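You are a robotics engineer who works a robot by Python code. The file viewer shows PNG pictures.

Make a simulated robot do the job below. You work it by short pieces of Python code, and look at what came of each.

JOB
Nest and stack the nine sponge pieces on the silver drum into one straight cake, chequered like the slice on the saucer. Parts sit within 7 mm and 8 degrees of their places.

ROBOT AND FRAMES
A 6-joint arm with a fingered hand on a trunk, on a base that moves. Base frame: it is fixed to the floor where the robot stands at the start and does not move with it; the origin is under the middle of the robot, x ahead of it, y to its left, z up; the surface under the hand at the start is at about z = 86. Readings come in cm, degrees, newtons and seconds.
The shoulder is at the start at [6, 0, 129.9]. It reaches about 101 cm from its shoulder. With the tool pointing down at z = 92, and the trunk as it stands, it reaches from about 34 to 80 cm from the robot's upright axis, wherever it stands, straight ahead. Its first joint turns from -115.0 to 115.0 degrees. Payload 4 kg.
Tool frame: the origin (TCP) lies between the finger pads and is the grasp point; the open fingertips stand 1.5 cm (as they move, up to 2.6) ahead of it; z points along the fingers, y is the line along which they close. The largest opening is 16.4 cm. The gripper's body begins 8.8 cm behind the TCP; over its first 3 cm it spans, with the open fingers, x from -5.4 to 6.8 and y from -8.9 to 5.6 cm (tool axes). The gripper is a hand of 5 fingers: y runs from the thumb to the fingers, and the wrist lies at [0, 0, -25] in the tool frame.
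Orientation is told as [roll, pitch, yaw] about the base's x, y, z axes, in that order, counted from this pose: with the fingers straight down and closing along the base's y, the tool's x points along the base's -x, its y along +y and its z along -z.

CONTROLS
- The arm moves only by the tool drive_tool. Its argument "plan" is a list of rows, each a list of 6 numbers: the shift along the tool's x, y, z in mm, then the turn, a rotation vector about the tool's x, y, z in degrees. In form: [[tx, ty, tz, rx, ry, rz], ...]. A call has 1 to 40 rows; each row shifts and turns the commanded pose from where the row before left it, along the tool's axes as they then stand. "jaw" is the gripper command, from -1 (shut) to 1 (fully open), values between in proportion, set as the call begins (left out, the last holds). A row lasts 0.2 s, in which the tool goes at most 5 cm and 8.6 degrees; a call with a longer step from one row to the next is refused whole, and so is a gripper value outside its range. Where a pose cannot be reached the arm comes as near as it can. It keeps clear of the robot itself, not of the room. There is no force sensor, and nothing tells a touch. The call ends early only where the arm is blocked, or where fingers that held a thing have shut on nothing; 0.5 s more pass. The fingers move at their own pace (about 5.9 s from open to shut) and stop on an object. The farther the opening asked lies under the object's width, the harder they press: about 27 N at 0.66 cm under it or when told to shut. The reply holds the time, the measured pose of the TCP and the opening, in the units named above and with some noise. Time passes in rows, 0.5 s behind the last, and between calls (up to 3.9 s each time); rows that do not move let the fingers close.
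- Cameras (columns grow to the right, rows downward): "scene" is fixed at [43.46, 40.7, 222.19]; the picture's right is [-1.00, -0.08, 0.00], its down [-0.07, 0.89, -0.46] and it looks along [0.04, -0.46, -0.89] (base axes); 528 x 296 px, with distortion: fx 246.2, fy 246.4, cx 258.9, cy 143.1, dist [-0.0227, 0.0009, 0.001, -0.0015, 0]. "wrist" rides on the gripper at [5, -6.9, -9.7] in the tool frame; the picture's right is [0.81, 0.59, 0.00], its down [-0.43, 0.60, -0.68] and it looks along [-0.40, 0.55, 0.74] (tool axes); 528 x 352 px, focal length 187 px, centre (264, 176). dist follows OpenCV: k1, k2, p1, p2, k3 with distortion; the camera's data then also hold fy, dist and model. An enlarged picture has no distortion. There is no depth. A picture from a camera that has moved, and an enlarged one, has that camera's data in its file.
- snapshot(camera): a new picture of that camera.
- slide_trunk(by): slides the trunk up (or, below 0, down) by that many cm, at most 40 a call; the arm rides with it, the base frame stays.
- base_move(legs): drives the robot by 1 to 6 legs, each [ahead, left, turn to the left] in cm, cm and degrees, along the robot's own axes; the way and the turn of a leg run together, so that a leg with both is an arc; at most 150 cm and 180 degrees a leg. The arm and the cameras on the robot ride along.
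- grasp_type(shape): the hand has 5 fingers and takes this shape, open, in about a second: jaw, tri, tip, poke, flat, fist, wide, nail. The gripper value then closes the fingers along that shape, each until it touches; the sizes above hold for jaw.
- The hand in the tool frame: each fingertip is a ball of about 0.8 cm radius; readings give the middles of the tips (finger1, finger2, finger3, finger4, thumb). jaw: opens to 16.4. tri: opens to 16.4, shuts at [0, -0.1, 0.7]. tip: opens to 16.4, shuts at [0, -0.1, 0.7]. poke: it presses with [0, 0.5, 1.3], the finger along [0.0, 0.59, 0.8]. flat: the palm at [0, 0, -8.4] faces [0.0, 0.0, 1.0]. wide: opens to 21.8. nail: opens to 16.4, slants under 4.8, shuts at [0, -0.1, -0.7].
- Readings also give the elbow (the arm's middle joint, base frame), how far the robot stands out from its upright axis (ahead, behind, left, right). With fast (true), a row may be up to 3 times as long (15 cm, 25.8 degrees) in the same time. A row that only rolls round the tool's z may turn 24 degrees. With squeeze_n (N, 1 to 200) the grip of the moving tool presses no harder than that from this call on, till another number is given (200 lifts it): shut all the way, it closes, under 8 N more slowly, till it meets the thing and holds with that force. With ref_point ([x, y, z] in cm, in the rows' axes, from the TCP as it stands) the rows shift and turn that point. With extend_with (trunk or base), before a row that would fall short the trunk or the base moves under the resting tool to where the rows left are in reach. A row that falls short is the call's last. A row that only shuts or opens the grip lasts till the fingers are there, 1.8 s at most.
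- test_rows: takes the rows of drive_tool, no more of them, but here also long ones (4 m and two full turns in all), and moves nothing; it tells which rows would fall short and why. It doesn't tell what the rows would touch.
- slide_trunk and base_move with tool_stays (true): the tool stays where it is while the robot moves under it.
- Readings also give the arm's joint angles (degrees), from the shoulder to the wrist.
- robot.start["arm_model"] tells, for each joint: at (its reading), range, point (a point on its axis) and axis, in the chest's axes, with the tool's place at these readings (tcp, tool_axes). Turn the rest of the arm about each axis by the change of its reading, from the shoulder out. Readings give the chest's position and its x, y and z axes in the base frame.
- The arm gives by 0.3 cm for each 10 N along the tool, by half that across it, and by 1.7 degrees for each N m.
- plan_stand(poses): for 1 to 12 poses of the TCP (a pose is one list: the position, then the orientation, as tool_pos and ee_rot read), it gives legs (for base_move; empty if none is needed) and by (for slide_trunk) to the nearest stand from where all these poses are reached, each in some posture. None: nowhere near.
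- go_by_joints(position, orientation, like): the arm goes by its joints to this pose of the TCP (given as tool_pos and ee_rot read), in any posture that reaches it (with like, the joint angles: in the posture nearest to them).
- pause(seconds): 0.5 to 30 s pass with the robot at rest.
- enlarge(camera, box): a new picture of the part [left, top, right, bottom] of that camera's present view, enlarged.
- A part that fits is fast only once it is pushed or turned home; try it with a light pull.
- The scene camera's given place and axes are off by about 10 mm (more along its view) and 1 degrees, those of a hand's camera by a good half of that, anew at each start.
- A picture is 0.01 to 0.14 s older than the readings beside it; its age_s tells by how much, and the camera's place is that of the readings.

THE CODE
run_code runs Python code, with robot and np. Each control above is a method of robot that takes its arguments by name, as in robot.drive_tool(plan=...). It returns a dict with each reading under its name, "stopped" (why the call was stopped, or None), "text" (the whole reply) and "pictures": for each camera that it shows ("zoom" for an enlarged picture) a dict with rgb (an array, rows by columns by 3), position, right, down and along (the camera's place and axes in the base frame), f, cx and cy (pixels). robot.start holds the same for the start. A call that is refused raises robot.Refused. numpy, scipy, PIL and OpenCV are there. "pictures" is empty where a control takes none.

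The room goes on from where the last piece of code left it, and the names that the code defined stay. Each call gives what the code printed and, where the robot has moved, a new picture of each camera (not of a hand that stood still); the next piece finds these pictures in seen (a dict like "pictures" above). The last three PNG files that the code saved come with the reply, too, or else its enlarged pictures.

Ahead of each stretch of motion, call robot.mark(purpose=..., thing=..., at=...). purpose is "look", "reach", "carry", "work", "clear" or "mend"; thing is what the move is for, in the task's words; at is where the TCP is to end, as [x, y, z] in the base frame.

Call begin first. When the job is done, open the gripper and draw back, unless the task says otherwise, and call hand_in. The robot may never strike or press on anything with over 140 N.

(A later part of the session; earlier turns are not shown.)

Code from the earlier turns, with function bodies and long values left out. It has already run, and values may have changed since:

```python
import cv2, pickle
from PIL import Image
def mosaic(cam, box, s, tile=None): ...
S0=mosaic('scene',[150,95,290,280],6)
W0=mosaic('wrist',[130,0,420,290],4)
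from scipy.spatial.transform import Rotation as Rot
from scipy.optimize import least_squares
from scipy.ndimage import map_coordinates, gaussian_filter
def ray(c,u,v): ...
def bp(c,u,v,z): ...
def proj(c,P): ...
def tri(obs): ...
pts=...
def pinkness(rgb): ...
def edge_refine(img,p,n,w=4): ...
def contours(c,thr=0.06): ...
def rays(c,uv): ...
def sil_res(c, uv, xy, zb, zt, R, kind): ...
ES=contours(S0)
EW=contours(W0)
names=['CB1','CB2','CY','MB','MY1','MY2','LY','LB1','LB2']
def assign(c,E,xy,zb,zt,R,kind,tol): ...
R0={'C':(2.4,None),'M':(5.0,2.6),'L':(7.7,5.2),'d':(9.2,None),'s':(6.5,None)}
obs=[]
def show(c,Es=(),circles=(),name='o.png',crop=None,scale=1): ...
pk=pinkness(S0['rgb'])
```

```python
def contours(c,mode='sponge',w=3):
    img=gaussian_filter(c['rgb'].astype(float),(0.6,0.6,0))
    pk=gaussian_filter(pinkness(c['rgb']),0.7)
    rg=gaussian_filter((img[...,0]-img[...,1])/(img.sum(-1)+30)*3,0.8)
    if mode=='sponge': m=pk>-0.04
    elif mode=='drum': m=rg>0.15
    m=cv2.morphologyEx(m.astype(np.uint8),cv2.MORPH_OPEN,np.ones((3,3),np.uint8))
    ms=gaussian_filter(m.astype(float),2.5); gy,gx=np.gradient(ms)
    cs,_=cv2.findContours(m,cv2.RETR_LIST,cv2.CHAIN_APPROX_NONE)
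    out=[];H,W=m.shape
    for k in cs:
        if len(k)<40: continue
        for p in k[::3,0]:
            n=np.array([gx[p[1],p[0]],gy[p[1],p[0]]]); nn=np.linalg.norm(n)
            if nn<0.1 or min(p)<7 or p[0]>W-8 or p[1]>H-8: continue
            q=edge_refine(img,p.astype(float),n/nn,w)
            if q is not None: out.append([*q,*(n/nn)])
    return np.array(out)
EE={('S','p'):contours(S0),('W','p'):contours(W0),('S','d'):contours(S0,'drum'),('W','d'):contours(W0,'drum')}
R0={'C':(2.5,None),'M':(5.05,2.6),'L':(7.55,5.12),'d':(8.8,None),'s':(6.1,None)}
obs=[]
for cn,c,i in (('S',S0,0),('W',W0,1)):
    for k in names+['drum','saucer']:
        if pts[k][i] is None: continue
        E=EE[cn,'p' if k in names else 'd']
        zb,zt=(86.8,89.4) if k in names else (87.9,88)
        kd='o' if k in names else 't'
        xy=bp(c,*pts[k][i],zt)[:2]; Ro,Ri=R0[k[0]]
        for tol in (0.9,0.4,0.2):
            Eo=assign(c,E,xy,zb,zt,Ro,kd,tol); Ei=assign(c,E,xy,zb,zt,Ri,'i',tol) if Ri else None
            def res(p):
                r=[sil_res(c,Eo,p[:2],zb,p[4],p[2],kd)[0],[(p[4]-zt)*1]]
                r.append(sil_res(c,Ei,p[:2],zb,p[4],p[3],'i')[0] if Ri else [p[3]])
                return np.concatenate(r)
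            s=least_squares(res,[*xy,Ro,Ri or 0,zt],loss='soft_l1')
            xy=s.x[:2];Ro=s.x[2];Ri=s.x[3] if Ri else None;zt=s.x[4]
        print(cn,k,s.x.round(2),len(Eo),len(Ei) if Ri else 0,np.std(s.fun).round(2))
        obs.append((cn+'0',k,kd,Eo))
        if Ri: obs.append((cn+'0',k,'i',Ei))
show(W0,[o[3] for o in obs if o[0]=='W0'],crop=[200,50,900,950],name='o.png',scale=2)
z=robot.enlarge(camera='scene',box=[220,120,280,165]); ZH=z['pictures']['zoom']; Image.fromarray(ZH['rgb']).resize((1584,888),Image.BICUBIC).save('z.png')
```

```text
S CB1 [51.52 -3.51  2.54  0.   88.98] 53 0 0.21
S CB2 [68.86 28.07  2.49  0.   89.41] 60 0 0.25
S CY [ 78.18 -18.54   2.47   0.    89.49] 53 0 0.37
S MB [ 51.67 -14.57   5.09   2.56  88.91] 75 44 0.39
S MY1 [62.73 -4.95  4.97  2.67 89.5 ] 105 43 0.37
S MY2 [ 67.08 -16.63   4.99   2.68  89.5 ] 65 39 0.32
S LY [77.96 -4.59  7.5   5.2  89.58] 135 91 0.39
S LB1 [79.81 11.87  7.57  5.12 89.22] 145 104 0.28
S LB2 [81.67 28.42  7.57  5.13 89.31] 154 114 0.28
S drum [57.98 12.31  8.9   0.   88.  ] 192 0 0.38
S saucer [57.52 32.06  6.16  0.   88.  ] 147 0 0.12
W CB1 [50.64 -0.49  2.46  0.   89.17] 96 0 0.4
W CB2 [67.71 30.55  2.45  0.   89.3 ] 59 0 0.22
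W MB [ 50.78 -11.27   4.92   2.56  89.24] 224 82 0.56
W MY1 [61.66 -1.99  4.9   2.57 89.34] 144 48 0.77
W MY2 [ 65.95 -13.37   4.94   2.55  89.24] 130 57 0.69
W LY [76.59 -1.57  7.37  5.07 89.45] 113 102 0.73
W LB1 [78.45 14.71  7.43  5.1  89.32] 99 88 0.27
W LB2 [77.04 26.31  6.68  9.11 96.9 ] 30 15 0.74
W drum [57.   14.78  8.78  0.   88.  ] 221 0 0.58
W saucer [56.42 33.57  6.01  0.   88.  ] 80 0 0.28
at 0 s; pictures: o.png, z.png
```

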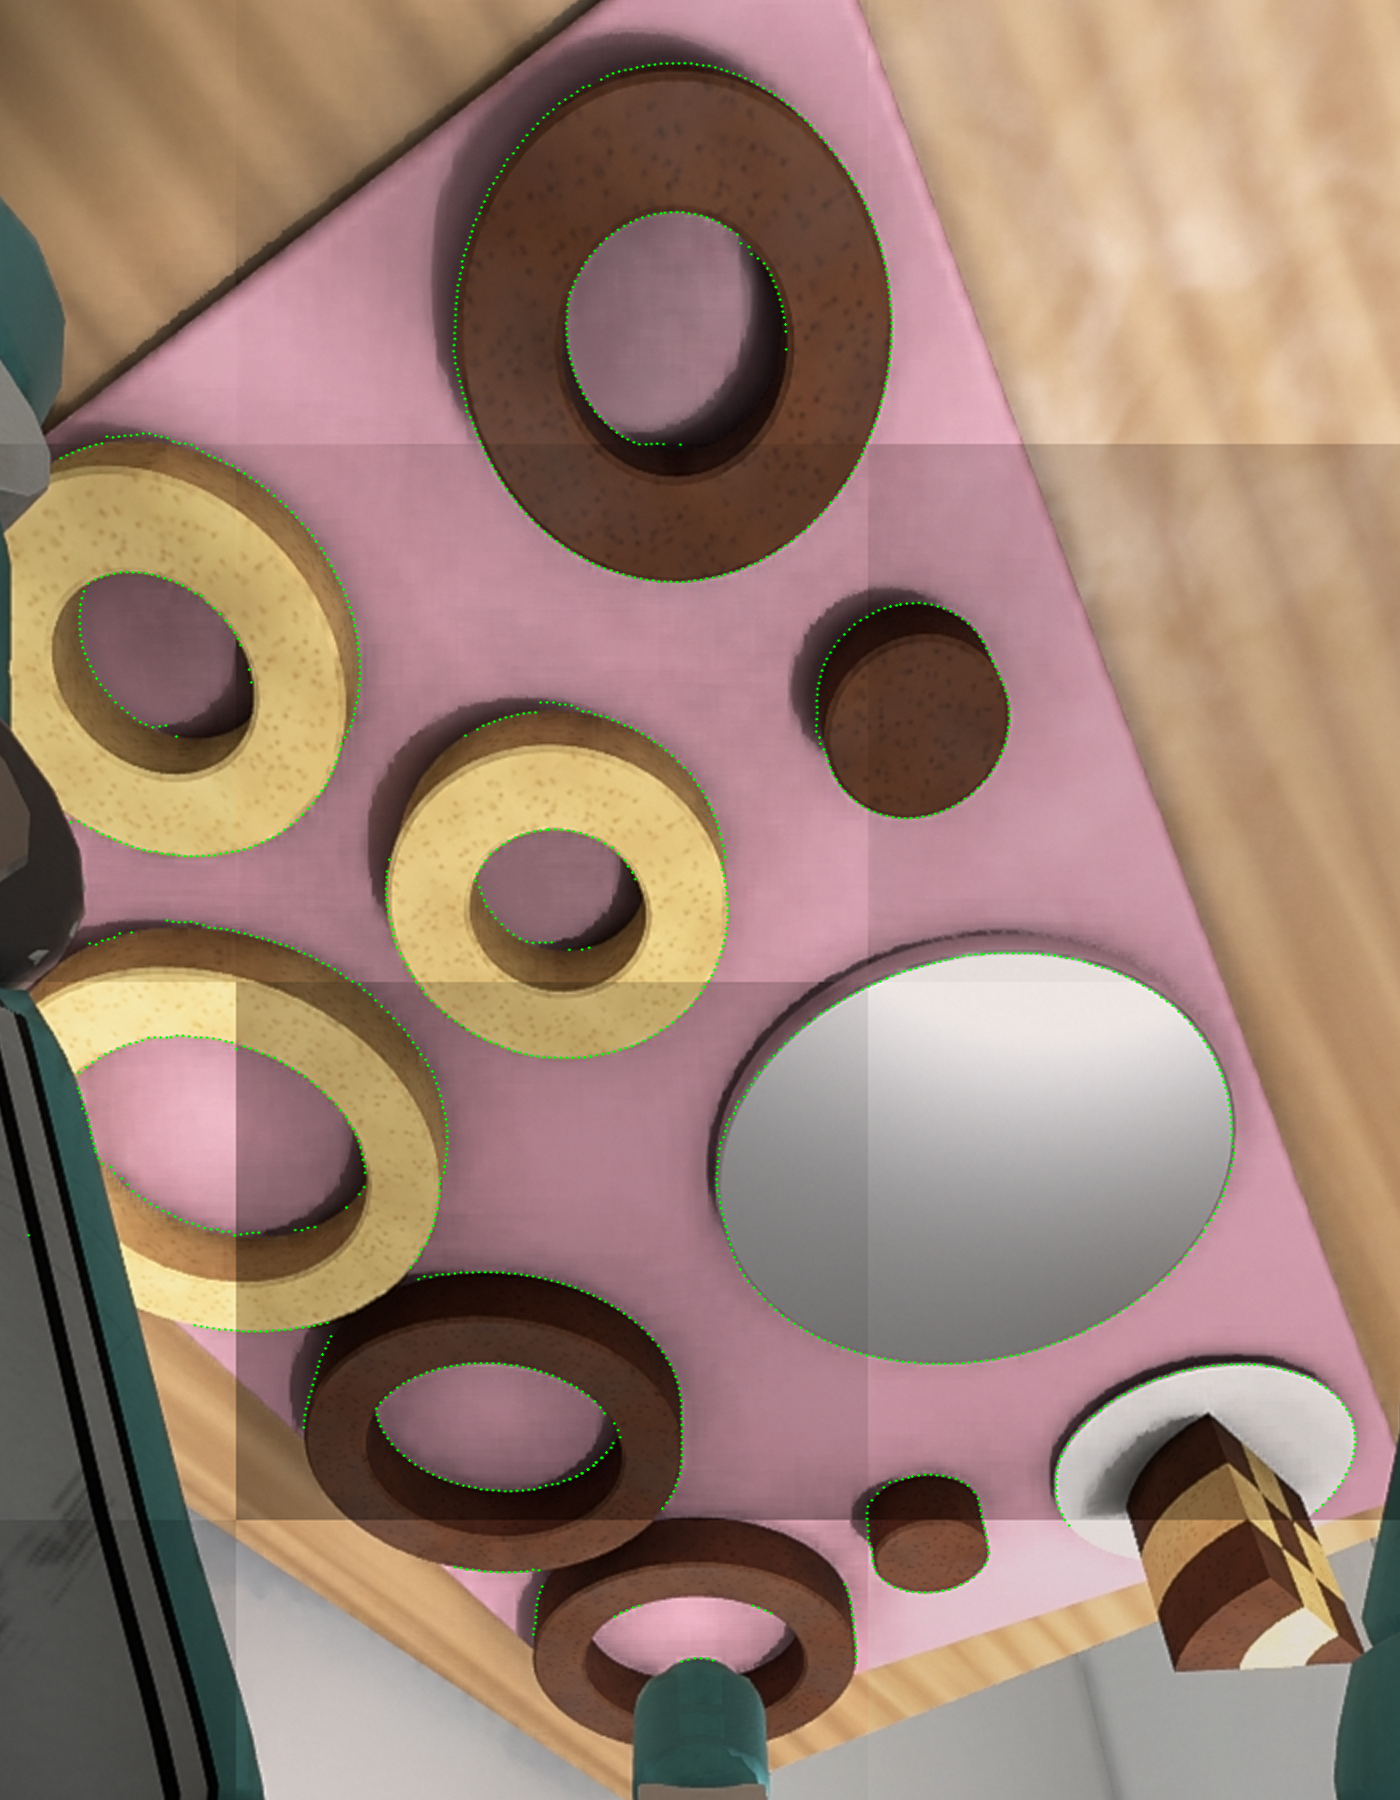

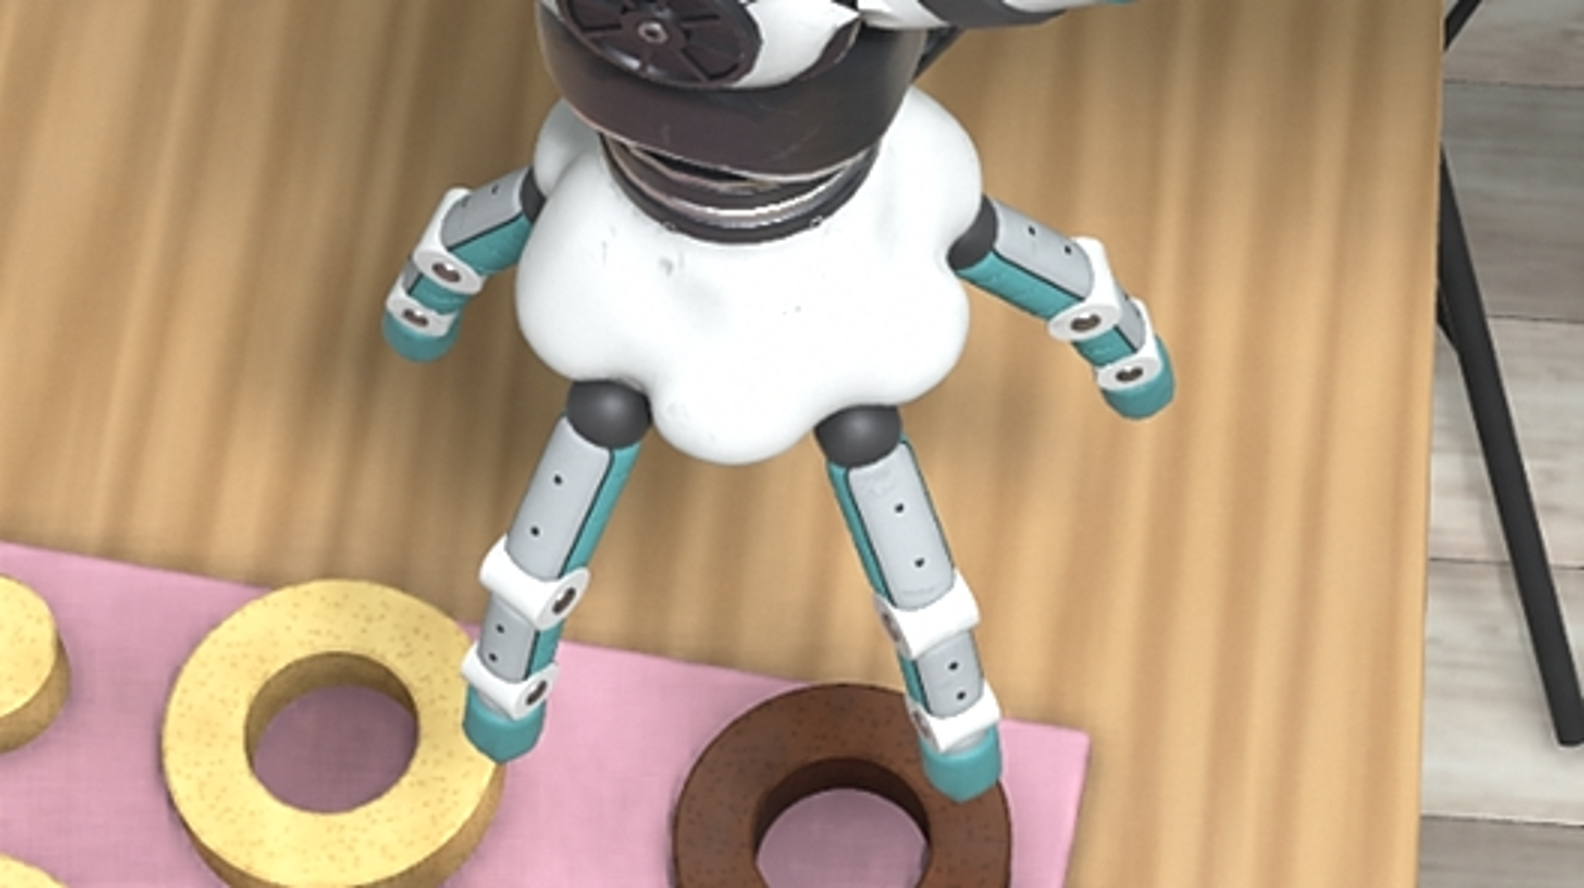

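```python
RT0=np.diag([-1.,1,-1])
def Rtool(rpy): return Rot.from_euler('xyz',rpy,degrees=True).as_matrix()@RT0
def adj(c,p):
    R=np.stack([c['right'],c['down'],c['along']],1); U,_,Vt=np.linalg.svd(R); R=U@Vt
    R2=R@Rot.from_rotvec(np.radians(p[3:6])).as_matrix()
    d=dict(c); d['position']=np.array(c['position'])+R@p[:3]; d['right'],d['down'],d['along']=R2.T
    return d
obs=[o for o in obs if not(o[0]=='W0' and o[1]=='LB2')]
views={'S0':S0,'W0':W0}
st=robot.start
tipsW=np.array(st['tool_pos'])+np.array([[8.56,-2.78,.7],[5.29,7.28,.7],[-5.29,7.28,.7],[-8.56,-2.78,.7]])@RT0.T
tipobs=[(ZH,tipsW,np.array([[1138,383],[962,763],[503,723],[422,326]])/3-.33)]
PAR={'S':np.zeros(6),'W':np.zeros(6),'zm':np.array([86.6]),'H':np.array([2.5]),'RC':np.array([2.48]),'RM':np.array([4.98,2.6]),'RL':np.array([7.5,5.12]),
     'drum':np.array([57,14,88,8.8]),'saucer':np.array([56.5,33,88,6.1])}
for k in names: PAR[k]=bp(S0,*pts[k][0],89.3)[:2]+[-.5,1.5]
PRI={'S':(np.zeros(6),np.array([.8,.8,1.5,.8,.8,.8])),'W':(np.zeros(6),np.array([.5,.5,.7,.5,.5,.5])),'zm':(np.array([86.5]),np.array([1.0]))}
PAR['n_W0']=np.zeros(6); PRI['n_W0']=(np.zeros(6),np.array([.04]*3+[.08]*3))
def cam(vn,P=None):
    P=P or PAR
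    c=views[vn]
    if 'n_'+vn in P: c=adj(c,P['n_'+vn])
    return adj(c,P[vn[0]])
def geom(k,kind,P):
    if k in('drum','saucer'): q=P[k]; return q[:2],q[2]-.05,q[2],q[3]
    R=P['R'+k[0]][1 if kind=='i' else 0]
    zb=P['zm'][0]
    if '@' in k: zb=P['drum'][2]+int(k.split('@')[1][0])*(P['H'][0]+2*CH)
    return P[k],zb+CH,zb+CH+P['H'][0],R
CH=0.1
def BA(free=None,verbose=True):
    keys=free or list(PAR)
    def unpack(x):
        P=dict(PAR);i=0
        for k in keys: n=len(PAR[k]);P[k]=x[i:i+n];i+=n
        return P
    def res(x,det=False):
        P=unpack(x);r=[];cs={v:cam(v,P) for v in set(o[0] for o in obs)}
        for vn,k,kind,E in obs:
            E=E[::max(1,len(E)//40)]
            e=sil_res(cs[vn],E,*geom(k,kind,P),kind)[0]
            if det: print(vn,k,kind,len(E),e.mean().round(2),e.std().round(2))
            e=e/0.8; e=np.sign(e)*np.sqrt(2*(np.sqrt(1+e*e)-1))
            r.append(e*np.sqrt(8/max(len(E),20)))
        for c,X,uv in tipobs: r.append(((proj(adj(c,P['S']),X)-uv)/2.).ravel())
        for k,(m,s) in PRI.items(): r.append((P[k]-m)/s)
        return np.concatenate(r)
    s=least_squares(res,np.concatenate([PAR[k] for k in keys]).astype(float),method='lm',max_nfev=3000)
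    sd=unpack(np.sqrt(np.diag(np.linalg.pinv(s.jac.T@s.jac))))
    PAR.update(unpack(s.x))
    if verbose:
        if verbose>1: res(s.x,True)
        for k in keys: print(k,PAR[k].round(2),sd[k].round(2))
    print('cost',s.cost)
BA(verbose=2)
c=cam('W0');s_=cam('S0')
print(proj(adj(ZH,PAR['S']),tipsW)-tipobs[0][2])
print('edge',bp(c,905,0,86),bp(c,945,150,86),[bp(s_,*p,86).round(1) for p in [(768,1097),(797,150),(18,1038),(258,2)]])
print('mat',[bp(s_,*p,86.6).round(1) for p in [(563,1032),(690,373),(305,306),(100,935)]])
```

```text
S0 CB1 o 53 0.13 0.3
S0 CB2 o 60 0.19 0.25
S0 CY o 53 -0.09 0.41
S0 MB o 75 0.22 0.6
S0 MB i 44 -0.16 0.53
S0 MY1 o 53 -0.18 0.44
S0 MY1 i 43 0.23 0.28
S0 MY2 o 65 -0.02 0.39
S0 MY2 i 39 0.13 0.31
S0 LY o 45 -0.32 0.42
S0 LY i 46 0.15 0.46
S0 LB1 o 49 0.04 0.21
S0 LB1 i 52 -0.09 0.31
S0 LB2 o 52 0.27 0.14
S0 LB2 i 57 0.05 0.26
S0 drum t 48 -0.26 0.36
S0 saucer t 49 -0.02 0.1
W0 CB1 o 48 -0.05 0.48
W0 CB2 o 59 -0.07 0.26
W0 MB o 45 0.0 0.33
W0 MB i 41 -0.04 1.05
W0 MY1 o 48 -0.02 0.81
W0 MY1 i 48 -0.17 0.8
W0 MY2 o 44 0.32 0.88
W0 MY2 i 57 -0.09 0.62
W0 LY o 57 0.01 0.86
W0 LY i 51 -0.38 0.76
W0 LB1 o 50 -0.0 0.3
W0 LB1 i 44 0.2 0.29
W0 drum t 45 0.29 0.6
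W0 saucer t 40 0.05 0.25
S [ 0.26  0.19  0.83 -0.76  0.15 -0.32] [0.43 0.4  0.78 0.2  0.22 0.29]
W [-0.52 -0.13 -0.89  0.24  0.07 -0.03] [0.22 0.39 0.22 0.13 0.24 0.25]
zm [86.93] [0.57]
H [2.5] [0.05]
RC [2.47] [0.02]
RM [4.95 2.58] [0.04 0.02]
RL [7.46 5.06] [0.06 0.04]
drum [56.91 14.1  88.03  8.82] [0.19 0.23 0.57 0.07]
saucer [56.45 33.64 87.53  6.13] [0.27 0.32 0.57 0.05]
CB1 [50.53 -1.41] [0.14 0.21]
CB2 [67.61 29.75] [0.29 0.31]
CY [ 76.87 -16.1 ] [0.26 0.3 ]
MB [ 50.68 -12.23] [0.13 0.24]
MY1 [61.64 -2.87] [0.17 0.22]
MY2 [ 65.94 -14.31] [0.19 0.26]
LY [76.66 -2.43] [0.26 0.25]
LB1 [78.42 13.85] [0.3  0.27]
LB2 [80.27 30.17] [0.36 0.33]
n_W0 [-0.   -0.   -0.    0.01  0.   -0.  ] [0.04 0.04 0.04 0.08 0.08 0.08]
cost 37.747464374380876
[[-0.62530654 -0.4299021 ]
 [ 0.53645131 -0.9463166 ]
 [ 0.36307694  0.28620301]
 [-0.34033225  0.36608203]]
edge [33.60139128 -9.15830178 86.        ] [33.71444578 -2.89395279 86.        ] [array([32.9, 44.9, 86. ]), array([ 34.2, -44.6,  86. ]), array([94.1, 45.8, 86. ]), array([ 95.7, -58.9,  86. ])]
mat [array([49.8, 41.7, 86.6]), array([ 43.7, -17.4,  86.6]), array([ 83.1, -21.4,  86.6]), array([89.2, 37.7, 86.6])]
at 0 s; pictures: none, as the robot has not moved
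```

```python
for dz in (-30,-24,-18,-12):
    for r in (79,80,80.5,81,81.5,82):
        t=robot.test_rows(plan=[[-(70-51.73)*10,100.8,-dz*10,0,0,0],[-(r-70)*10,0,0,0,0,0]])
        print(dz,r,t['text'][:260].replace('\n',' | '))
poses=[[*PAR[k].round(1).tolist(),89.5,0,0,0] for k in names]+[[57,14,100,0,0,0]]
print(robot.plan_stand(poses=poses)['text'])
z=robot.enlarge(camera='scene',box=[130,60,400,296]); Image.fromarray(z['pictures']['zoom']['rgb']).resize((1584,888),Image.BICUBIC).save('z.png')
z=robot.enlarge(camera='scene',box=[250,170,370,296]); Image.fromarray(z['pictures']['zoom']['rgb']).resize((1584,888),Image.BICUBIC).save('z2.png')
```

```text
-30 79 every row is in reach | fingertips at the last pose, as now bent (base frame): [[70.3, -2.9, 88.7], [73.5, 7.2, 88.7], [84.1, 7.2, 88.7], [87.3, -2.9, 88.7], [78.8, -9.1, 88.7]]
-30 80 every row is in reach | fingertips at the last pose, as now bent (base frame): [[71.3, -2.9, 88.7], [74.5, 7.2, 88.7], [85.1, 7.2, 88.7], [88.3, -2.9, 88.7], [79.8, -9.1, 88.7]]
-30 80.5 every row is in reach | fingertips at the last pose, as now bent (base frame): [[71.8, -2.9, 88.7], [75.0, 7.2, 88.7], [85.6, 7.2, 88.7], [88.8, -2.9, 88.7], [80.3, -9.1, 88.7]]
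-30 81 would fall short: row 2 (row 2: the arm is stretched; short by 0.5 cm and 0.0 degrees; the last pose is in reach with the trunk moved by -5.0 cm; with extend_with the robot looks for a place from which the rows are in reach) | fingertips at the last pose, as now
-30 81.5 would fall short: row 2 (row 2: the arm is stretched; short by 1.0 cm and 0.0 degrees; the last pose is in reach with the trunk moved by -5.0 cm; with extend_with the robot looks for a place from which the rows are in reach) | fingertips at the last pose, as now
-30 82 would fall short: row 2 (row 2: the arm is stretched; short by 1.5 cm and 0.0 degrees; the last pose is in reach with the trunk moved by -10.0 cm; with extend_with the robot looks for a place from which the rows are in reach) | fingertips at the last pose, as no
-24 79 every row is in reach | fingertips at the last pose, as now bent (base frame): [[70.3, -2.9, 94.7], [73.5, 7.2, 94.7], [84.1, 7.2, 94.7], [87.3, -2.9, 94.7], [78.8, -9.1, 94.7]]
-24 80 every row is in reach | fingertips at the last pose, as now bent (base frame): [[71.3, -2.9, 94.7], [74.5, 7.2, 94.7], [85.1, 7.2, 94.7], [88.3, -2.9, 94.7], [79.8, -9.1, 94.7]]
-24 80.5 every row is in reach | fingertips at the last pose, as now bent (base frame): [[71.8, -2.9, 94.7], [75.0, 7.2, 94.7], [85.6, 7.2, 94.7], [88.8, -2.9, 94.7], [80.3, -9.1, 94.7]]
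-24 81 every row is in reach | fingertips at the last pose, as now bent (base frame): [[72.3, -2.9, 94.7], [75.5, 7.2, 94.7], [86.1, 7.2, 94.7], [89.3, -2.9, 94.7], [80.8, -9.1, 94.7]]
-24 81.5 every row is in reach | fingertips at the last pose, as now bent (base frame): [[72.8, -2.9, 94.7], [76.0, 7.2, 94.7], [86.6, 7.2, 94.7], [89.8, -2.9, 94.7], [81.3, -9.1, 94.7]]
-24 82 would fall short: row 2 (row 2: the arm is stretched; short by 0.4 cm and 0.0 degrees; the last pose is in reach with the trunk moved by -5.0 cm; with extend_with the robot looks for a place from which the rows are in reach) | fingertips at the last pose, as now
-18 79 every row is in reach | fingertips at the last pose, as now bent (base frame): [[70.3, -2.9, 100.7], [73.5, 7.2, 100.7], [84.1, 7.2, 100.7], [87.3, -2.9, 100.7], [78.8, -9.1, 100.7]]
-18 80 every row is in reach | fingertips at the last pose, as now bent (base frame): [[71.3, -2.9, 100.7], [74.5, 7.2, 100.7], [85.1, 7.2, 100.7], [88.3, -2.9, 100.7], [79.8, -9.1, 100.7]]
-18 80.5 every row is in reach | fingertips at the last pose, as now bent (base frame): [[71.8, -2.9, 100.7], [75.0, 7.2, 100.7], [85.6, 7.2, 100.7], [88.8, -2.9, 100.7], [80.3, -9.1, 100.7]]
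-18 81 every row is in reach | fingertips at the last pose, as now bent (base frame): [[72.3, -2.9, 100.7], [75.5, 7.2, 100.7], [86.1, 7.2, 100.7], [89.3, -2.9, 100.7], [80.8, -9.1, 100.7]]
-18 81.5 every row is in reach | fingertips at the last pose, as now bent (base frame): [[72.8, -2.9, 100.7], [76.0, 7.2, 100.7], [86.6, 7.2, 100.7], [89.8, -2.9, 100.7], [81.3, -9.1, 100.7]]
-18 82 every row is in reach | fingertips at the last pose, as now bent (base frame): [[73.3, -2.9, 100.7], [76.5, 7.2, 100.7], [87.1, 7.2, 100.7], [90.3, -2.9, 100.7], [81.8, -9.1, 100.7]]
-12 79 every row is in reach | fingertips at the last pose, as now bent (base frame): [[70.3, -2.9, 106.7], [73.5, 7.2, 106.7], [84.1, 7.2, 106.7], [87.3, -2.9, 106.7], [78.8, -9.1, 106.7]]
-12 80 every row is in reach | fingertips at the last pose, as now bent (base frame): [[71.3, -2.9, 106.7], [74.5, 7.2, 106.7], [85.1, 7.2, 106.7], [88.3, -2.9, 106.7], [79.8, -9.1, 106.7]]
-12 80.5 every row is in reach | fingertips at the last pose, as now bent (base frame): [[71.8, -2.9, 106.7], [75.0, 7.2, 106.7], [85.6, 7.2, 106.7], [88.8, -2.9, 106.7], [80.3, -9.1, 106.7]]
-12 81 every row is in reach | fingertips at the last pose, as now bent (base frame): [[72.3, -2.9, 106.7], [75.5, 7.2, 106.7], [86.1, 7.2, 106.7], [89.3, -2.9, 106.7], [80.8, -9.1, 106.7]]
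-12 81.5 every row is in reach | fingertips at the last pose, as now bent (base frame): [[72.8, -2.9, 106.7], [76.0, 7.2, 106.7], [86.6, 7.2, 106.7], [89.8, -2.9, 106.7], [81.3, -9.1, 106.7]]
-12 82 every row is in reach | fingertips at the last pose, as now bent (base frame): [[73.3, -2.9, 106.7], [76.5, 7.2, 106.7], [87.1, 7.2, 106.7], [90.3, -2.9, 106.7], [81.8, -9.1, 106.7]]
legs: [[7.5, 7.5, 0.0]]
by: -10.0
at 0 s; pictures: scene, wrist, z.png, z2.png
```

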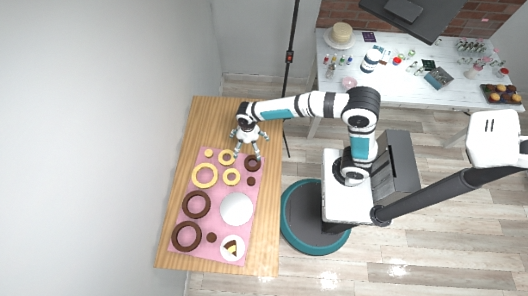

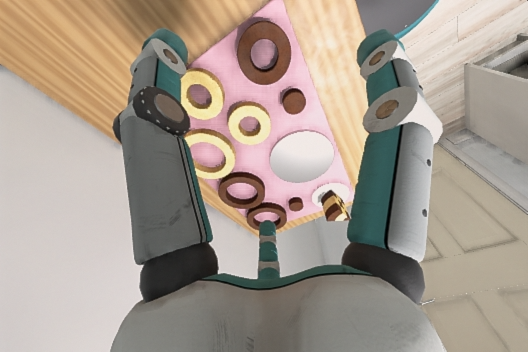

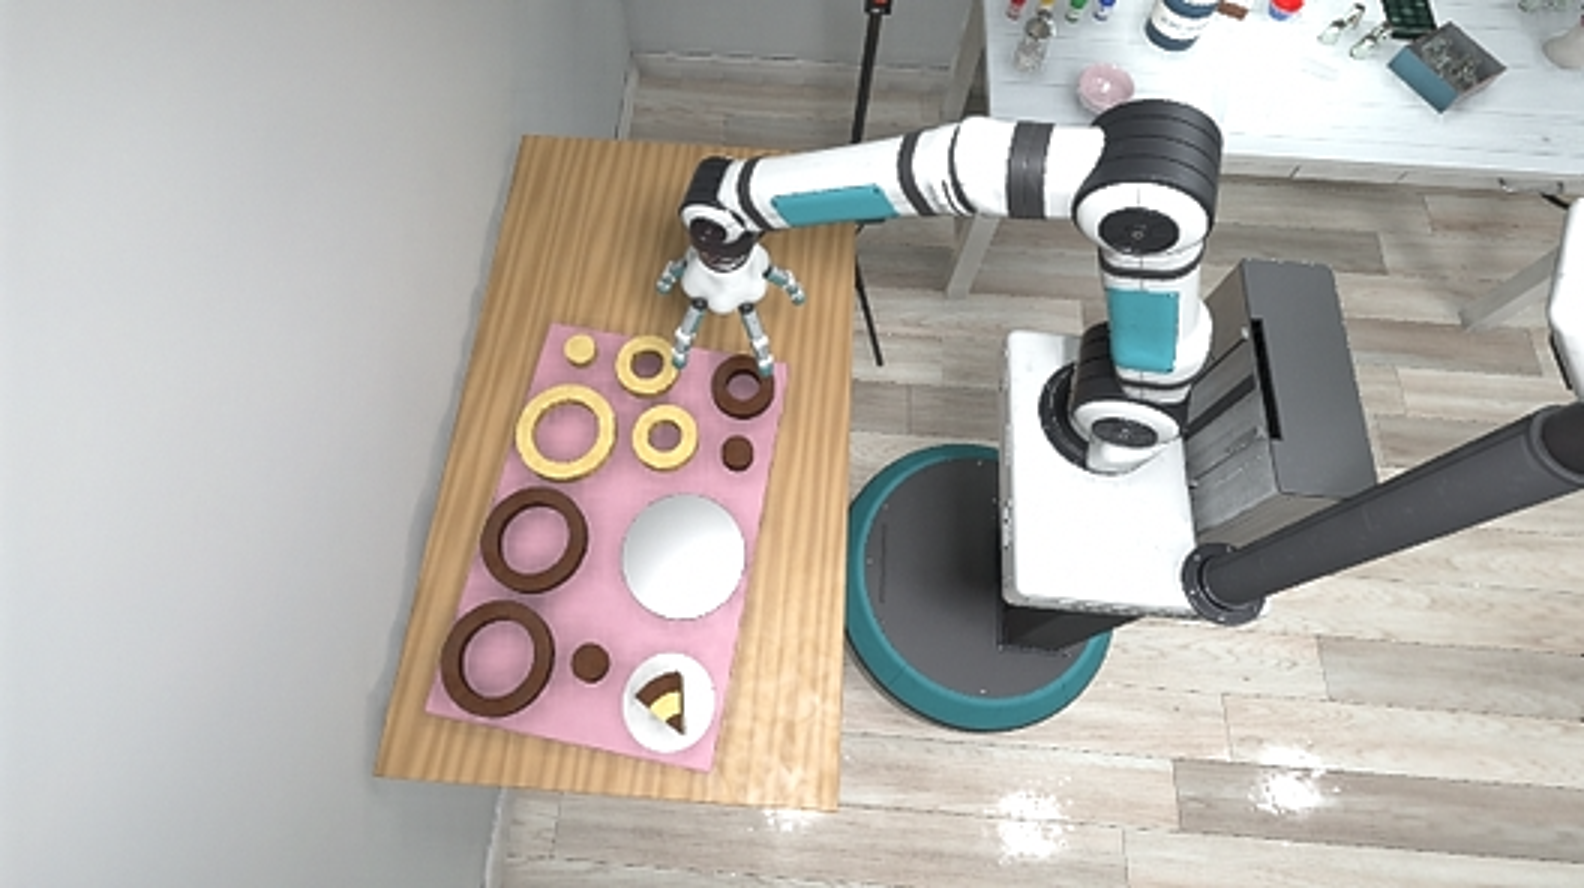

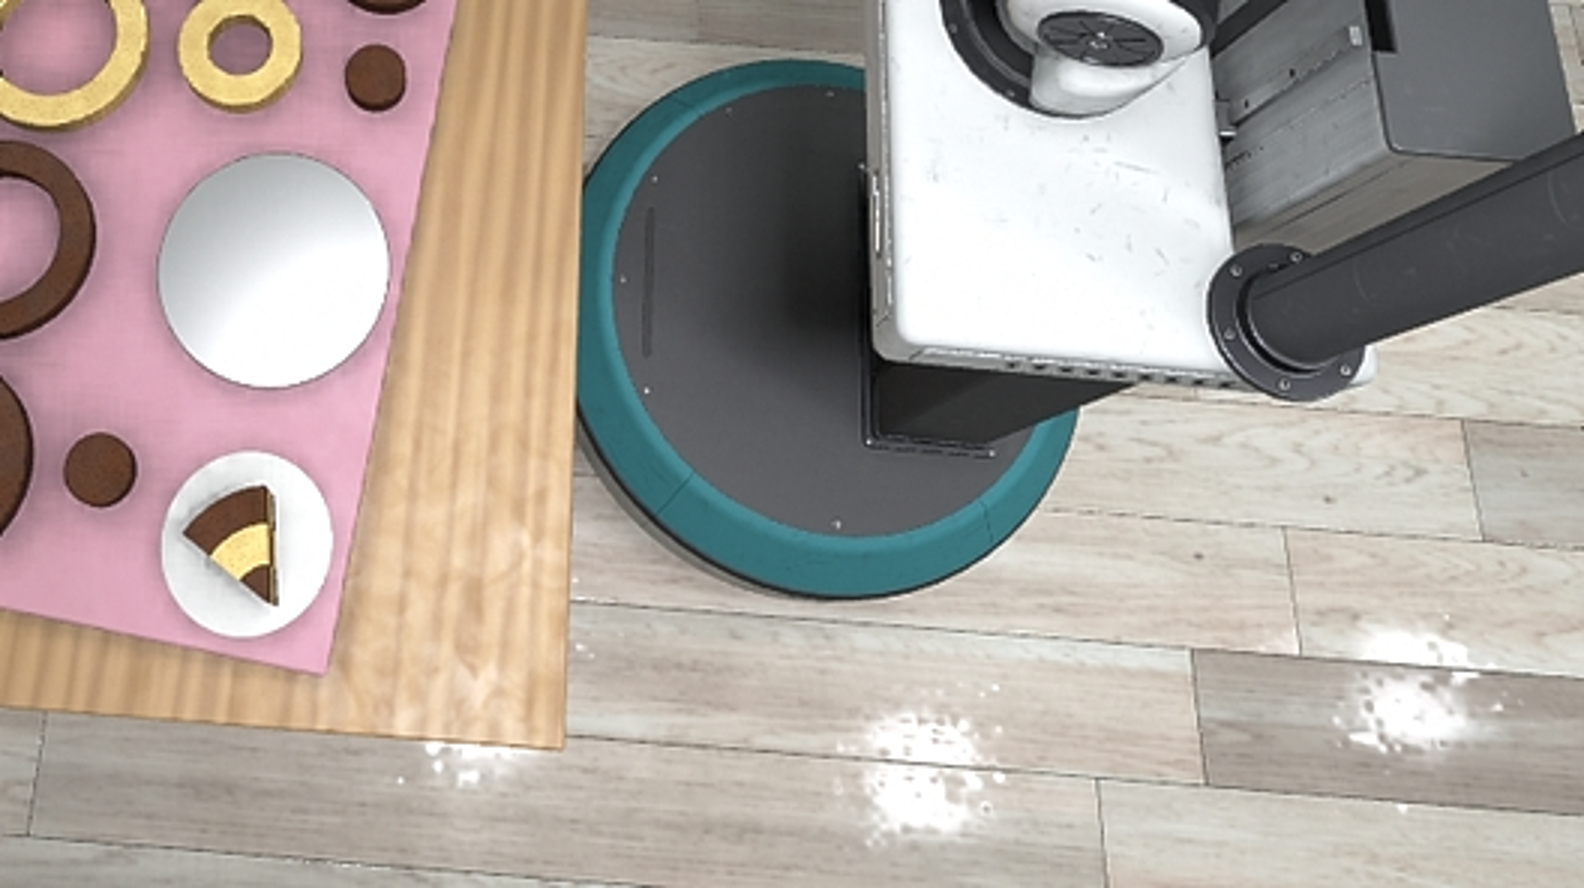

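```python
robot.mark(purpose='reach',thing='brown sponge core for the bottom layer',at=[50.5,-1.4,89.5])
r=robot.base_move(legs=[[1.5,12.5,0]]); print(r['text'])
r=robot.slide_trunk(by=-12); print(r['text'])
```

```text
time_s: 1.7
tool_pos: [53.28, 2.71, 119.26]
ee_rot: [-0.2, 0.1, 0.1]
finger_gap: 16.4
shape: jaw
fingertips: [[8.51, -2.8, 0.75], [5.3, 7.29, 0.67], [-5.29, 7.4, 0.73], [-8.56, -2.83, 0.72], [0.04, -8.94, 0.79]]
joint angles: [12.4, 11.7, 0.0, 112.2, -0.1, 56.2, -102.4]
elbow: [18.31, 10.35, 163.67]
trunk travel left (down, up): [-82.7, 16.3]
robot x, y, heading: [1.54, 12.82, 0.2]
stands out: [61.4, 32.1, 30.8, 30.8]
chest position: [1.75, 12.59, 129.87]
chest axes: [[1.0, 0.0017, -0.0012], [-0.0017, 1.0, -0.001], [0.0012, 0.001, 1.0]]
time_s: 3.7
tool_pos: [53.27, 2.49, 107.44]
ee_rot: [-0.2, 0.1, 0.1]
finger_gap: 16.4
shape: jaw
fingertips: [[8.51, -2.8, 0.75], [5.3, 7.29, 0.67], [-5.29, 7.4, 0.73], [-8.56, -2.83, 0.72], [0.04, -8.94, 0.79]]
joint angles: [12.5, 11.6, 0.0, 112.2, -0.1, 56.2, -102.4]
elbow: [18.27, 10.21, 151.99]
trunk travel left (down, up): [-70.7, 28.3]
robot x, y, heading: [1.54, 12.82, 0.2]
stands out: [61.3, 32.1, 30.8, 30.8]
chest position: [1.62, 12.42, 117.87]
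chest axes: [[1.0, 0.0017, -0.0011], [-0.0017, 1.0, -0.0005], [0.0011, 0.0005, 1.0]]
at 4 s; pictures: scene, wrist
```

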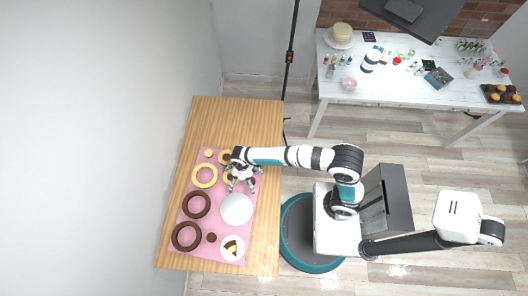

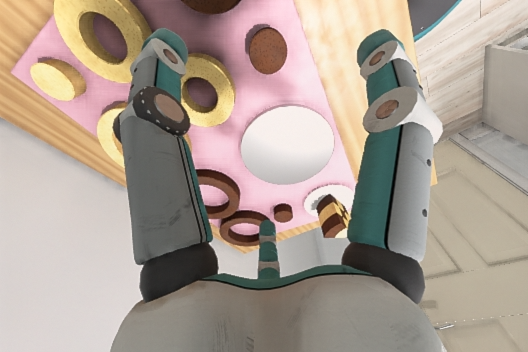

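```python
def mosaic(cam_, box, s):
    l,t,r,b=box
    W_,H_=(528,296) if cam_=='scene' else (528,352)
    tw,th=W_/s,H_/s
    base=robot.snapshot(camera=cam_)['pictures'][cam_]
    F=base['f']*s; CX=(base['cx']-l)*s; CY=(base['cy']-t)*s
    sz=(int((r-l)*s),int((b-t)*s))
    def warp(p,im):
        k=F/p['f']; M=np.array([[k,0,CX-k*p['cx']],[0,k,CY-k*p['cy']]])
        return cv2.warpAffine(im,M,sz,flags=cv2.INTER_CUBIC)
    B=warp(base,base['rgb']).astype(float)
    out=np.zeros(B.shape);wt=np.zeros(B.shape[:2])
    nx=int(np.ceil((r-l-tw)/(tw*0.9)-1e-6))+1; ny=int(np.ceil((b-t-th)/(th*0.9)-1e-6))+1
    for i in range(nx):
        for j in range(ny):
            x0=l+(r-l-tw)*(i/(nx-1) if nx>1 else .5); y0=t+(b-t-th)*(j/(ny-1) if ny>1 else .5)
            x0=min(max(x0,0),W_-tw); y0=min(max(y0,0),H_-th)
            p=robot.enlarge(camera=cam_,box=[x0,y0,x0+tw,y0+th])['pictures']['zoom']
            w=warp(p,p['rgb']).astype(float)
            m=cv2.erode(warp(p,np.full(p['rgb'].shape[:2],255,np.uint8)),np.ones((5,5),np.uint8))==255
            g=B[m].mean(0)/w[m].mean(0)
            d=cv2.distanceTransform(m.astype(np.uint8),cv2.DIST_L2,3).clip(0,60)
            out+=w*g*d[...,None];wt+=d
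    out=(out/np.maximum(wt,1e-6)[...,None]).clip(0,255).astype(np.uint8)
    return dict(rgb=out,position=np.array(p['position']),right=np.array(p['right']),down=np.array(p['down']),along=np.array(p['along']),f=F,cx=CX,cy=CY)
for i in range(3):
    p=robot.snapshot(camera='wrist'); print(p['text'],{a:b for a,b in p['pictures']['wrist'].items() if a!='rgb'})
def addview(vn,c,ks,tols=(0.5,0.15),minn=15):
    global obs
    views[vn]=c
    if vn[0]=='W' and 'n_'+vn not in PAR:
        PAR['n_'+vn]=np.zeros(6); PRI['n_'+vn]=(np.zeros(6),np.array([.08]*3+[.08]*3))
    if 'Ep' not in c: c['Ep']=contours(c); c['Ed']=contours(c,'drum')
    obs=[o for o in obs if o[0]!=vn]
    d=np.zeros(6)
    for tol in tols:
        cc=adj(cam(vn),d); new=[]
        for k in ks:
            for kind in (['t'] if k in('drum','saucer') else ['o'] if k[0]=='C' else ['o','i']):
                E=assign(cc,c['Ed'] if kind=='t' else c['Ep'],*geom(k,kind,PAR),kind,tol)
                if len(E)>=minn: new.append((vn,k,kind,E))
        s=least_squares(lambda d:np.concatenate([sil_res(adj(cam(vn),d),E,*geom(k,kind,PAR),kind)[0] for _,k,kind,E in new]+[d*3]),d,loss='soft_l1'); d=s.x
    cc=adj(cam(vn),d)
    new=[(v,k,kind,E[np.abs(sil_res(cc,E,*geom(k,kind,PAR),kind)[0])<2.5]) for v,k,kind,E in new]
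    new=[o for o in new if len(o[3])>=minn]
    obs+=new
    print(vn,d.round(2),[(k,kind,len(E)) for _,k,kind,E in new])
W1=mosaic('wrist',[0,0,440,260],3)
addview('W1',W1,names+['drum','saucer'])
PRI['n_W0']=(np.zeros(6),np.array([.08]*3+[.08]*3))
BA()
show(W1,[o[3] for o in obs if o[0]=='W1'])
```

```text
taken {'position': array([ 48.31,  -4.44, 117.11]), 'right': array([-0.8091,  0.5877,  0.0011]), 'down': array([0.4339, 0.596 , 0.6756]), 'along': array([ 0.3964,  0.5471, -0.7372]), 'f': 187.0, 'cx': 264.0, 'cy': 176.0, 'age_s': 0.016}
taken {'position': array([ 48.31,  -4.44, 117.11]), 'right': array([-0.8091,  0.5877,  0.0011]), 'down': array([0.4339, 0.596 , 0.6756]), 'along': array([ 0.3964,  0.5471, -0.7372]), 'f': 187.0, 'cx': 264.0, 'cy': 176.0, 'age_s': 0.016}
taken {'position': array([ 48.31,  -4.44, 117.11]), 'right': array([-0.8091,  0.5877,  0.0011]), 'down': array([0.4339, 0.596 , 0.6756]), 'along': array([ 0.3964,  0.5471, -0.7372]), 'f': 187.0, 'cx': 264.0, 'cy': 176.0, 'age_s': 0.016}
W1 [-0.09  0.07 -0.01  0.04  0.13  0.02] [('CB1', 'o', 119), ('CB2', 'o', 59), ('CY', 'o', 135), ('MB', 'o', 57), ('MY1', 'o', 116), ('MY1', 'i', 51), ('MY2', 'o', 117), ('MY2', 'i', 99), ('LY', 'o', 72), ('LB1', 'o', 80), ('LB1', 'i', 57), ('LB2', 'o', 41), ('LB2', 'i', 58), ('drum', 't', 191), ('saucer', 't', 63)]
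S [ 0.29  0.23  0.75 -0.73  0.14 -0.35] [0.4  0.35 0.62 0.17 0.2  0.26]
W [-0.6  -0.12 -0.89  0.28  0.17 -0.02] [0.19 0.37 0.22 0.09 0.2  0.22]
zm [86.85] [0.47]
H [2.5] [0.03]
RC [2.47] [0.01]
RM [4.95 2.58] [0.03 0.02]
RL [7.46 5.07] [0.04 0.03]
drum [56.92 14.08 87.98  8.84] [0.17 0.21 0.47 0.05]
saucer [56.43 33.65 87.48  6.14] [0.24 0.26 0.47 0.04]
CB1 [50.52 -1.42] [0.13 0.2 ]
CB2 [67.61 29.78] [0.24 0.26]
CY [ 76.9  -16.13] [0.2  0.26]
MB [ 50.69 -12.26] [0.12 0.22]
MY1 [61.65 -2.89] [0.14 0.21]
MY2 [ 65.97 -14.34] [0.15 0.23]
LY [76.69 -2.44] [0.19 0.24]
LB1 [78.43 13.86] [0.22 0.25]
LB2 [80.28 30.2 ] [0.28 0.29]
n_W0 [-0.   -0.02 -0.01  0.01 -0.02  0.01] [0.07 0.06 0.07 0.06 0.06 0.06]
n_W1 [-0.01  0.02 -0.    0.    0.03 -0.01] [0.07 0.06 0.07 0.06 0.06 0.06]
cost 51.03616587991857
at 4 s; pictures: o.png
```

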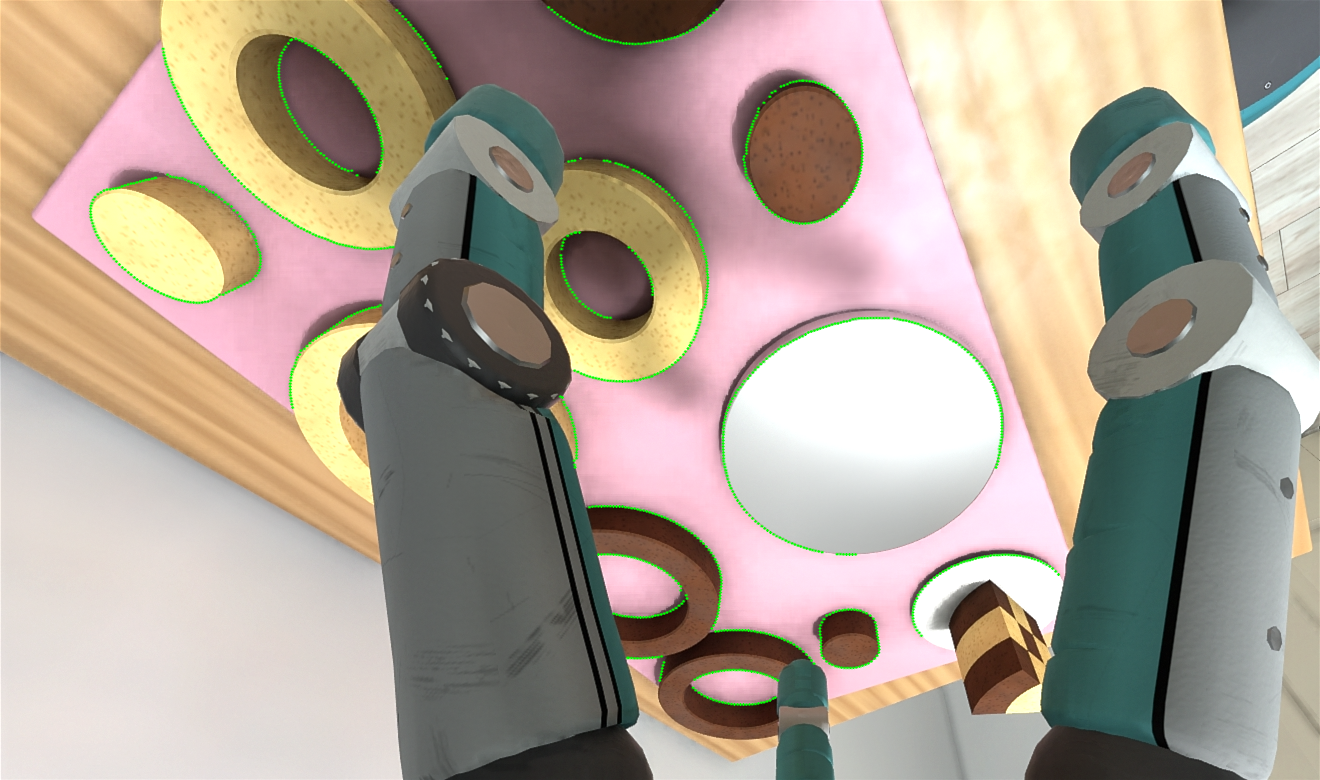

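```python
order=['CB1','MY1','LB2','CY','MB','LY','CB2','MY2','LB1']
sl=[tri([(cam('S0'),a),(cam('W0'),b)]) for a,b in (((517,972),(882,877)),((439,908),(787,885)),((513,869),(828,838)))]
print(sl)
for i,k in enumerate(order):
    rest=order[i+1:]
    rt={'C':4.3,'M':6.7,'L':9.0}[k[0]]
    row=[]
    for yaw in range(-36,36,6):
        a=np.radians(-90+yaw+72*np.arange(5)); T=PAR[k]+rt*np.stack([np.cos(a),np.sin(a)],1)
        cl=[np.linalg.norm(T-PAR[j],axis=1).min()-PAR['R'+j[0]][0]-.8 for j in rest]+[np.linalg.norm(T-PAR[j][:2],axis=1).min()-PAR[j][3]-.8 for j in ('drum','saucer')]
        row.append(f"{yaw}:{min(cl):.1f}")
    print(k,' '.join(row))
```

```text
[(array([53.55536255, 37.76319928, 95.56388859]), [np.float64(0.1793536809141808), np.float64(0.17935368091420006)]), (array([59.9934816 , 33.77516869, 95.99129093]), [np.float64(0.008744204269548545), np.float64(0.008744204269549473)]), (array([54.93887936, 30.38662409, 95.68677727]), [np.float64(0.32970782982377767), np.float64(0.3297078298237546)])]
CB1 -36:1.8 -30:1.7 -24:1.4 -18:1.2 -12:1.0 -6:0.8 0:0.8 6:0.8 12:0.9 18:1.1 24:1.3 30:1.6
MY1 -36:0.3 -30:0.7 -24:1.3 -18:1.3 -12:1.4 -6:1.2 0:0.7 6:0.2 12:-0.0 18:-0.2 24:-0.2 30:-0.0
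LB2 -36:1.4 -30:0.7 -24:0.1 -18:-0.4 -12:-0.7 -6:-0.8 0:-0.7 6:-0.4 12:0.1 18:0.8 24:1.5 30:2.2
CY -36:1.1 -30:1.0 -24:1.0 -18:1.1 -12:1.3 -6:1.5 0:1.8 6:2.0 12:1.7 18:1.5 24:1.3 30:1.2
MB -36:4.1 -30:4.6 -24:4.8 -18:4.3 -12:3.8 -6:3.4 0:3.2 6:3.0 12:3.0 18:3.1 24:3.3 30:3.6
LY -36:-0.8 -30:-0.4 -24:0.1 -18:0.7 -12:1.5 -6:2.3 0:1.4 6:0.7 12:0.0 18:-0.5 24:-0.8 30:-0.9
CB2 -36:0.6 -30:0.6 -24:0.8 -18:1.0 -12:1.2 -6:1.5 0:1.7 6:1.4 12:1.1 18:0.9 24:0.7 30:0.6
MY2 -36:13.9 -30:13.7 -24:13.5 -18:13.5 -12:13.5 -6:13.7 0:13.9 6:14.2 12:14.6 18:15.1 24:14.6 30:14.2
LB1 -36:3.6 -30:3.2 -24:2.9 -18:2.9 -12:3.0 -6:3.2 0:3.7 6:4.2 12:4.9 18:5.5 24:4.7 30:4.1
at 4 s; pictures: none, as the robot has not moved
```

```python
CMD={'p':np.array([53.29,2.53,107.38]),'yaw':0.12}
LOG=[]
def jw(gap): return float(np.clip(gap/16.4*2-1,-1,1))
def path(wps,rc=3.0):
    P=[np.array(w,float) for w in wps]; out=[P[0]]
    for i in range(1,len(P)-1):
        a,b,c=P[i-1],P[i],P[i+1]
        la,lc=np.linalg.norm(a-b),np.linalg.norm(c-b)
        r=rc[i-1] if hasattr(rc,'__len__') else rc
        ra=min(r,la*(1 if i==1 else .5)); rb=min(r,lc*(1 if i==len(P)-2 else .5))
        A=b+(a-b)/la*ra; C=b+(c-b)/lc*rb
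        for t in np.linspace(0,1,12): out.append((1-t)**2*A+2*t*(1-t)*b+t*t*C)
    out.append(P[-1]); out=np.array(out)
    s=np.r_[0,np.cumsum(np.linalg.norm(np.diff(out,axis=0),axis=1)+1e-9)]
    return out,s
def rows(wps,yaw=None,v=3.5,rc=3.0,ys=(0,1),nmin=2,acc=0.9):
    out,s=path([CMD['p']]+list(wps),rc); L=s[-1]
    y0=CMD['yaw']; y1=y0 if yaw is None else yaw
    n=nmin
    while True:
        i=np.arange(n); vel=np.minimum(np.minimum((i+.6)*acc,(n-i-.5)*acc*.7),v)
        si=np.cumsum(vel)/vel.sum()*L
        u=np.clip((si/L-ys[0])/(ys[1]-ys[0]),0,1); yy=y0+(y1-y0)*u
        if vel.sum()>=L and np.abs(np.diff(np.r_[y0,yy])).max()<8: break
        n+=1
    Q=np.stack([np.interp(si,s,out[:,k]) for k in range(3)],1)
    R=[];p=CMD['p'];y=y0
    for q,yn in zip(Q,yy):
        d=Rtool([0,0,y]).T@(q-p)*10
        R.append([*d.round(3).tolist(),0,0,round(-(yn-y),4)]);p=q;y=yn
    return R,Q[-1],y1
def go(wps,yaw=None,gap=None,tail=0,sq=None,**kw):
    R,p,y=rows(wps,yaw,**kw)
    R+= [[0]*6]*tail
    t=robot.test_rows(plan=R)['text']
    if not t.startswith('every row'): print(t); raise Exception('reach')
    a={}
    if gap is not None: a['jaw']=jw(gap)
    if sq is not None: a['squeeze_n']=sq
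    r=robot.drive_tool(plan=R,**a)
    CMD['p']=p;CMD['yaw']=y
    return rep(r,len(R))
def rep(r,n=0):
    global last
    last=r; LOG.append((CMD['p'].copy(),CMD['yaw'],r['tool_pos'],r['ee_rot']))
    T=np.array(r['fingertips'])
    print('t',r['time_s'],'rows',n,'stopped',r['stopped'],'pos',r['tool_pos'],'err',(np.array(r['tool_pos'])-CMD['p']).round(2),'rot',r['ee_rot'],'gap',r['finger_gap'])
    print('  tips r',np.hypot(T[:,0],T[:,1]).round(2),'z',T[:,2],'q',r['joint angles'],'chest',r['chest position'])
    extra=[l for l in r['text'].split('\n') if l.split(':')[0] not in r]
    if extra: print('  ',extra)
    return r
r=go([[*PAR['CB1'],99],[*PAR['CB1'],93.6]],yaw=-15,gap=7.2,v=2.0,rc=4)
```

```text
t 7.0 rows 11 stopped None pos [50.42, -1.49, 93.77] err [-0.1  -0.07  0.17] rot [0.0, 0.2, -14.7] gap 7.11
  tips r [4.39 4.48 4.27 4.43 4.35] z [0.7  0.74 0.68 0.62 0.78] q [18.2, 23.4, 0.0, 119.7, -0.1, 37.1, -93.3] chest [1.63, 12.4, 117.86]
at 7 s; pictures: scene, wrist
```

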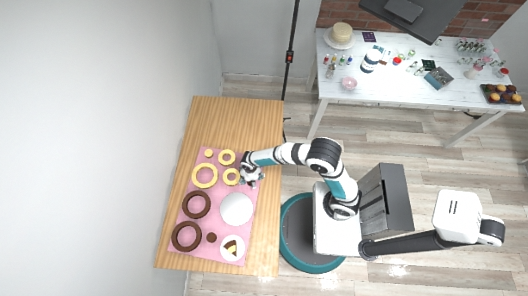

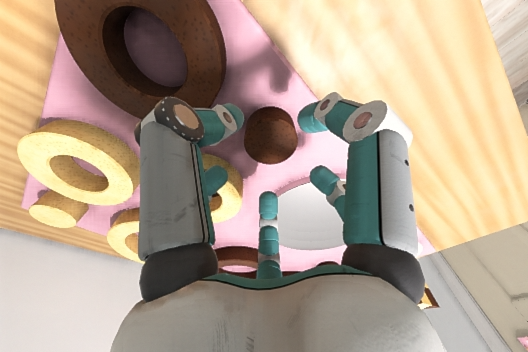

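```python
W2=mosaic('wrist',[0,0,440,280],3)
print({a:b for a,b in W2.items() if a!='rgb'})
Z2=mosaic('wrist',[190,85,360,235],6)
a=np.radians(36);b=np.arcsin(0.6757)
NOM=dict(position=np.array([8.5*np.sin(a),-8.5*np.cos(a),-9.7]),right=np.array([np.cos(a),np.sin(a),0]),along=np.array([-np.sin(a)*np.sin(b),np.cos(a)*np.sin(b),np.cos(b)]))
NOM['down']=np.cross(NOM['along'],NOM['right'])
for rr in (robot.start,last):
    p=rr['pictures'].get('wrist')
    if p is not None:
        R=Rtool(rr['ee_rot']); print(R.T@(p['position']-rr['tool_pos']),R.T@p['right'],R.T@p['along'])
print(NOM)
def tcam(c): return adj({**c,**NOM},PAR['W'])
ct=tcam(Z2); im=Z2['rgb'].copy()
def sphere_outline(c,X,R=0.8):
    d=X-c['position'];L=np.linalg.norm(d);d=d/L
    e1=np.cross(d,[1,0,0]);e1/=np.linalg.norm(e1);e2=np.cross(d,e1);t=np.linspace(0,2*np.pi,40)
    return proj(c,c['position']+d*np.sqrt(L*L-R*R)+R*(np.cos(t)[:,None]*e1+np.sin(t)[:,None]*e2))
TIP2=np.array(last['fingertips']);print(TIP2)
show(Z2,[sphere_outline(ct,X) for X in TIP2])
```

```text
{'position': array([ 43.81,  -6.91, 103.48]), 'right': array([-0.6342,  0.7732,  0.0038]), 'down': array([0.5732, 0.4668, 0.6735]), 'along': array([ 0.519 ,  0.4293, -0.7392]), 'f': 561.0, 'cx': 792.0, 'cy': 528.0}
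[ 5.03690459 -6.83688653 -9.66930581] [8.08598943e-01 5.88301393e-01 2.84493994e-04] [-0.39898518  0.54818374  0.73504912]
{'position': array([ 4.99617464, -6.87664445, -9.7       ]), 'right': array([0.80901699, 0.58778525, 0.        ]), 'along': array([-0.39716649,  0.54665278,  0.73717672]), 'down': array([-0.4333016 ,  0.59638849, -0.6757    ])}
[[ 4.19 -1.32  0.7 ]
 [ 2.59  3.66  0.74]
 [-2.54  3.43  0.68]
 [-4.2  -1.41  0.62]
 [-0.02 -4.35  0.78]]
at 7 s; pictures: o.png
```

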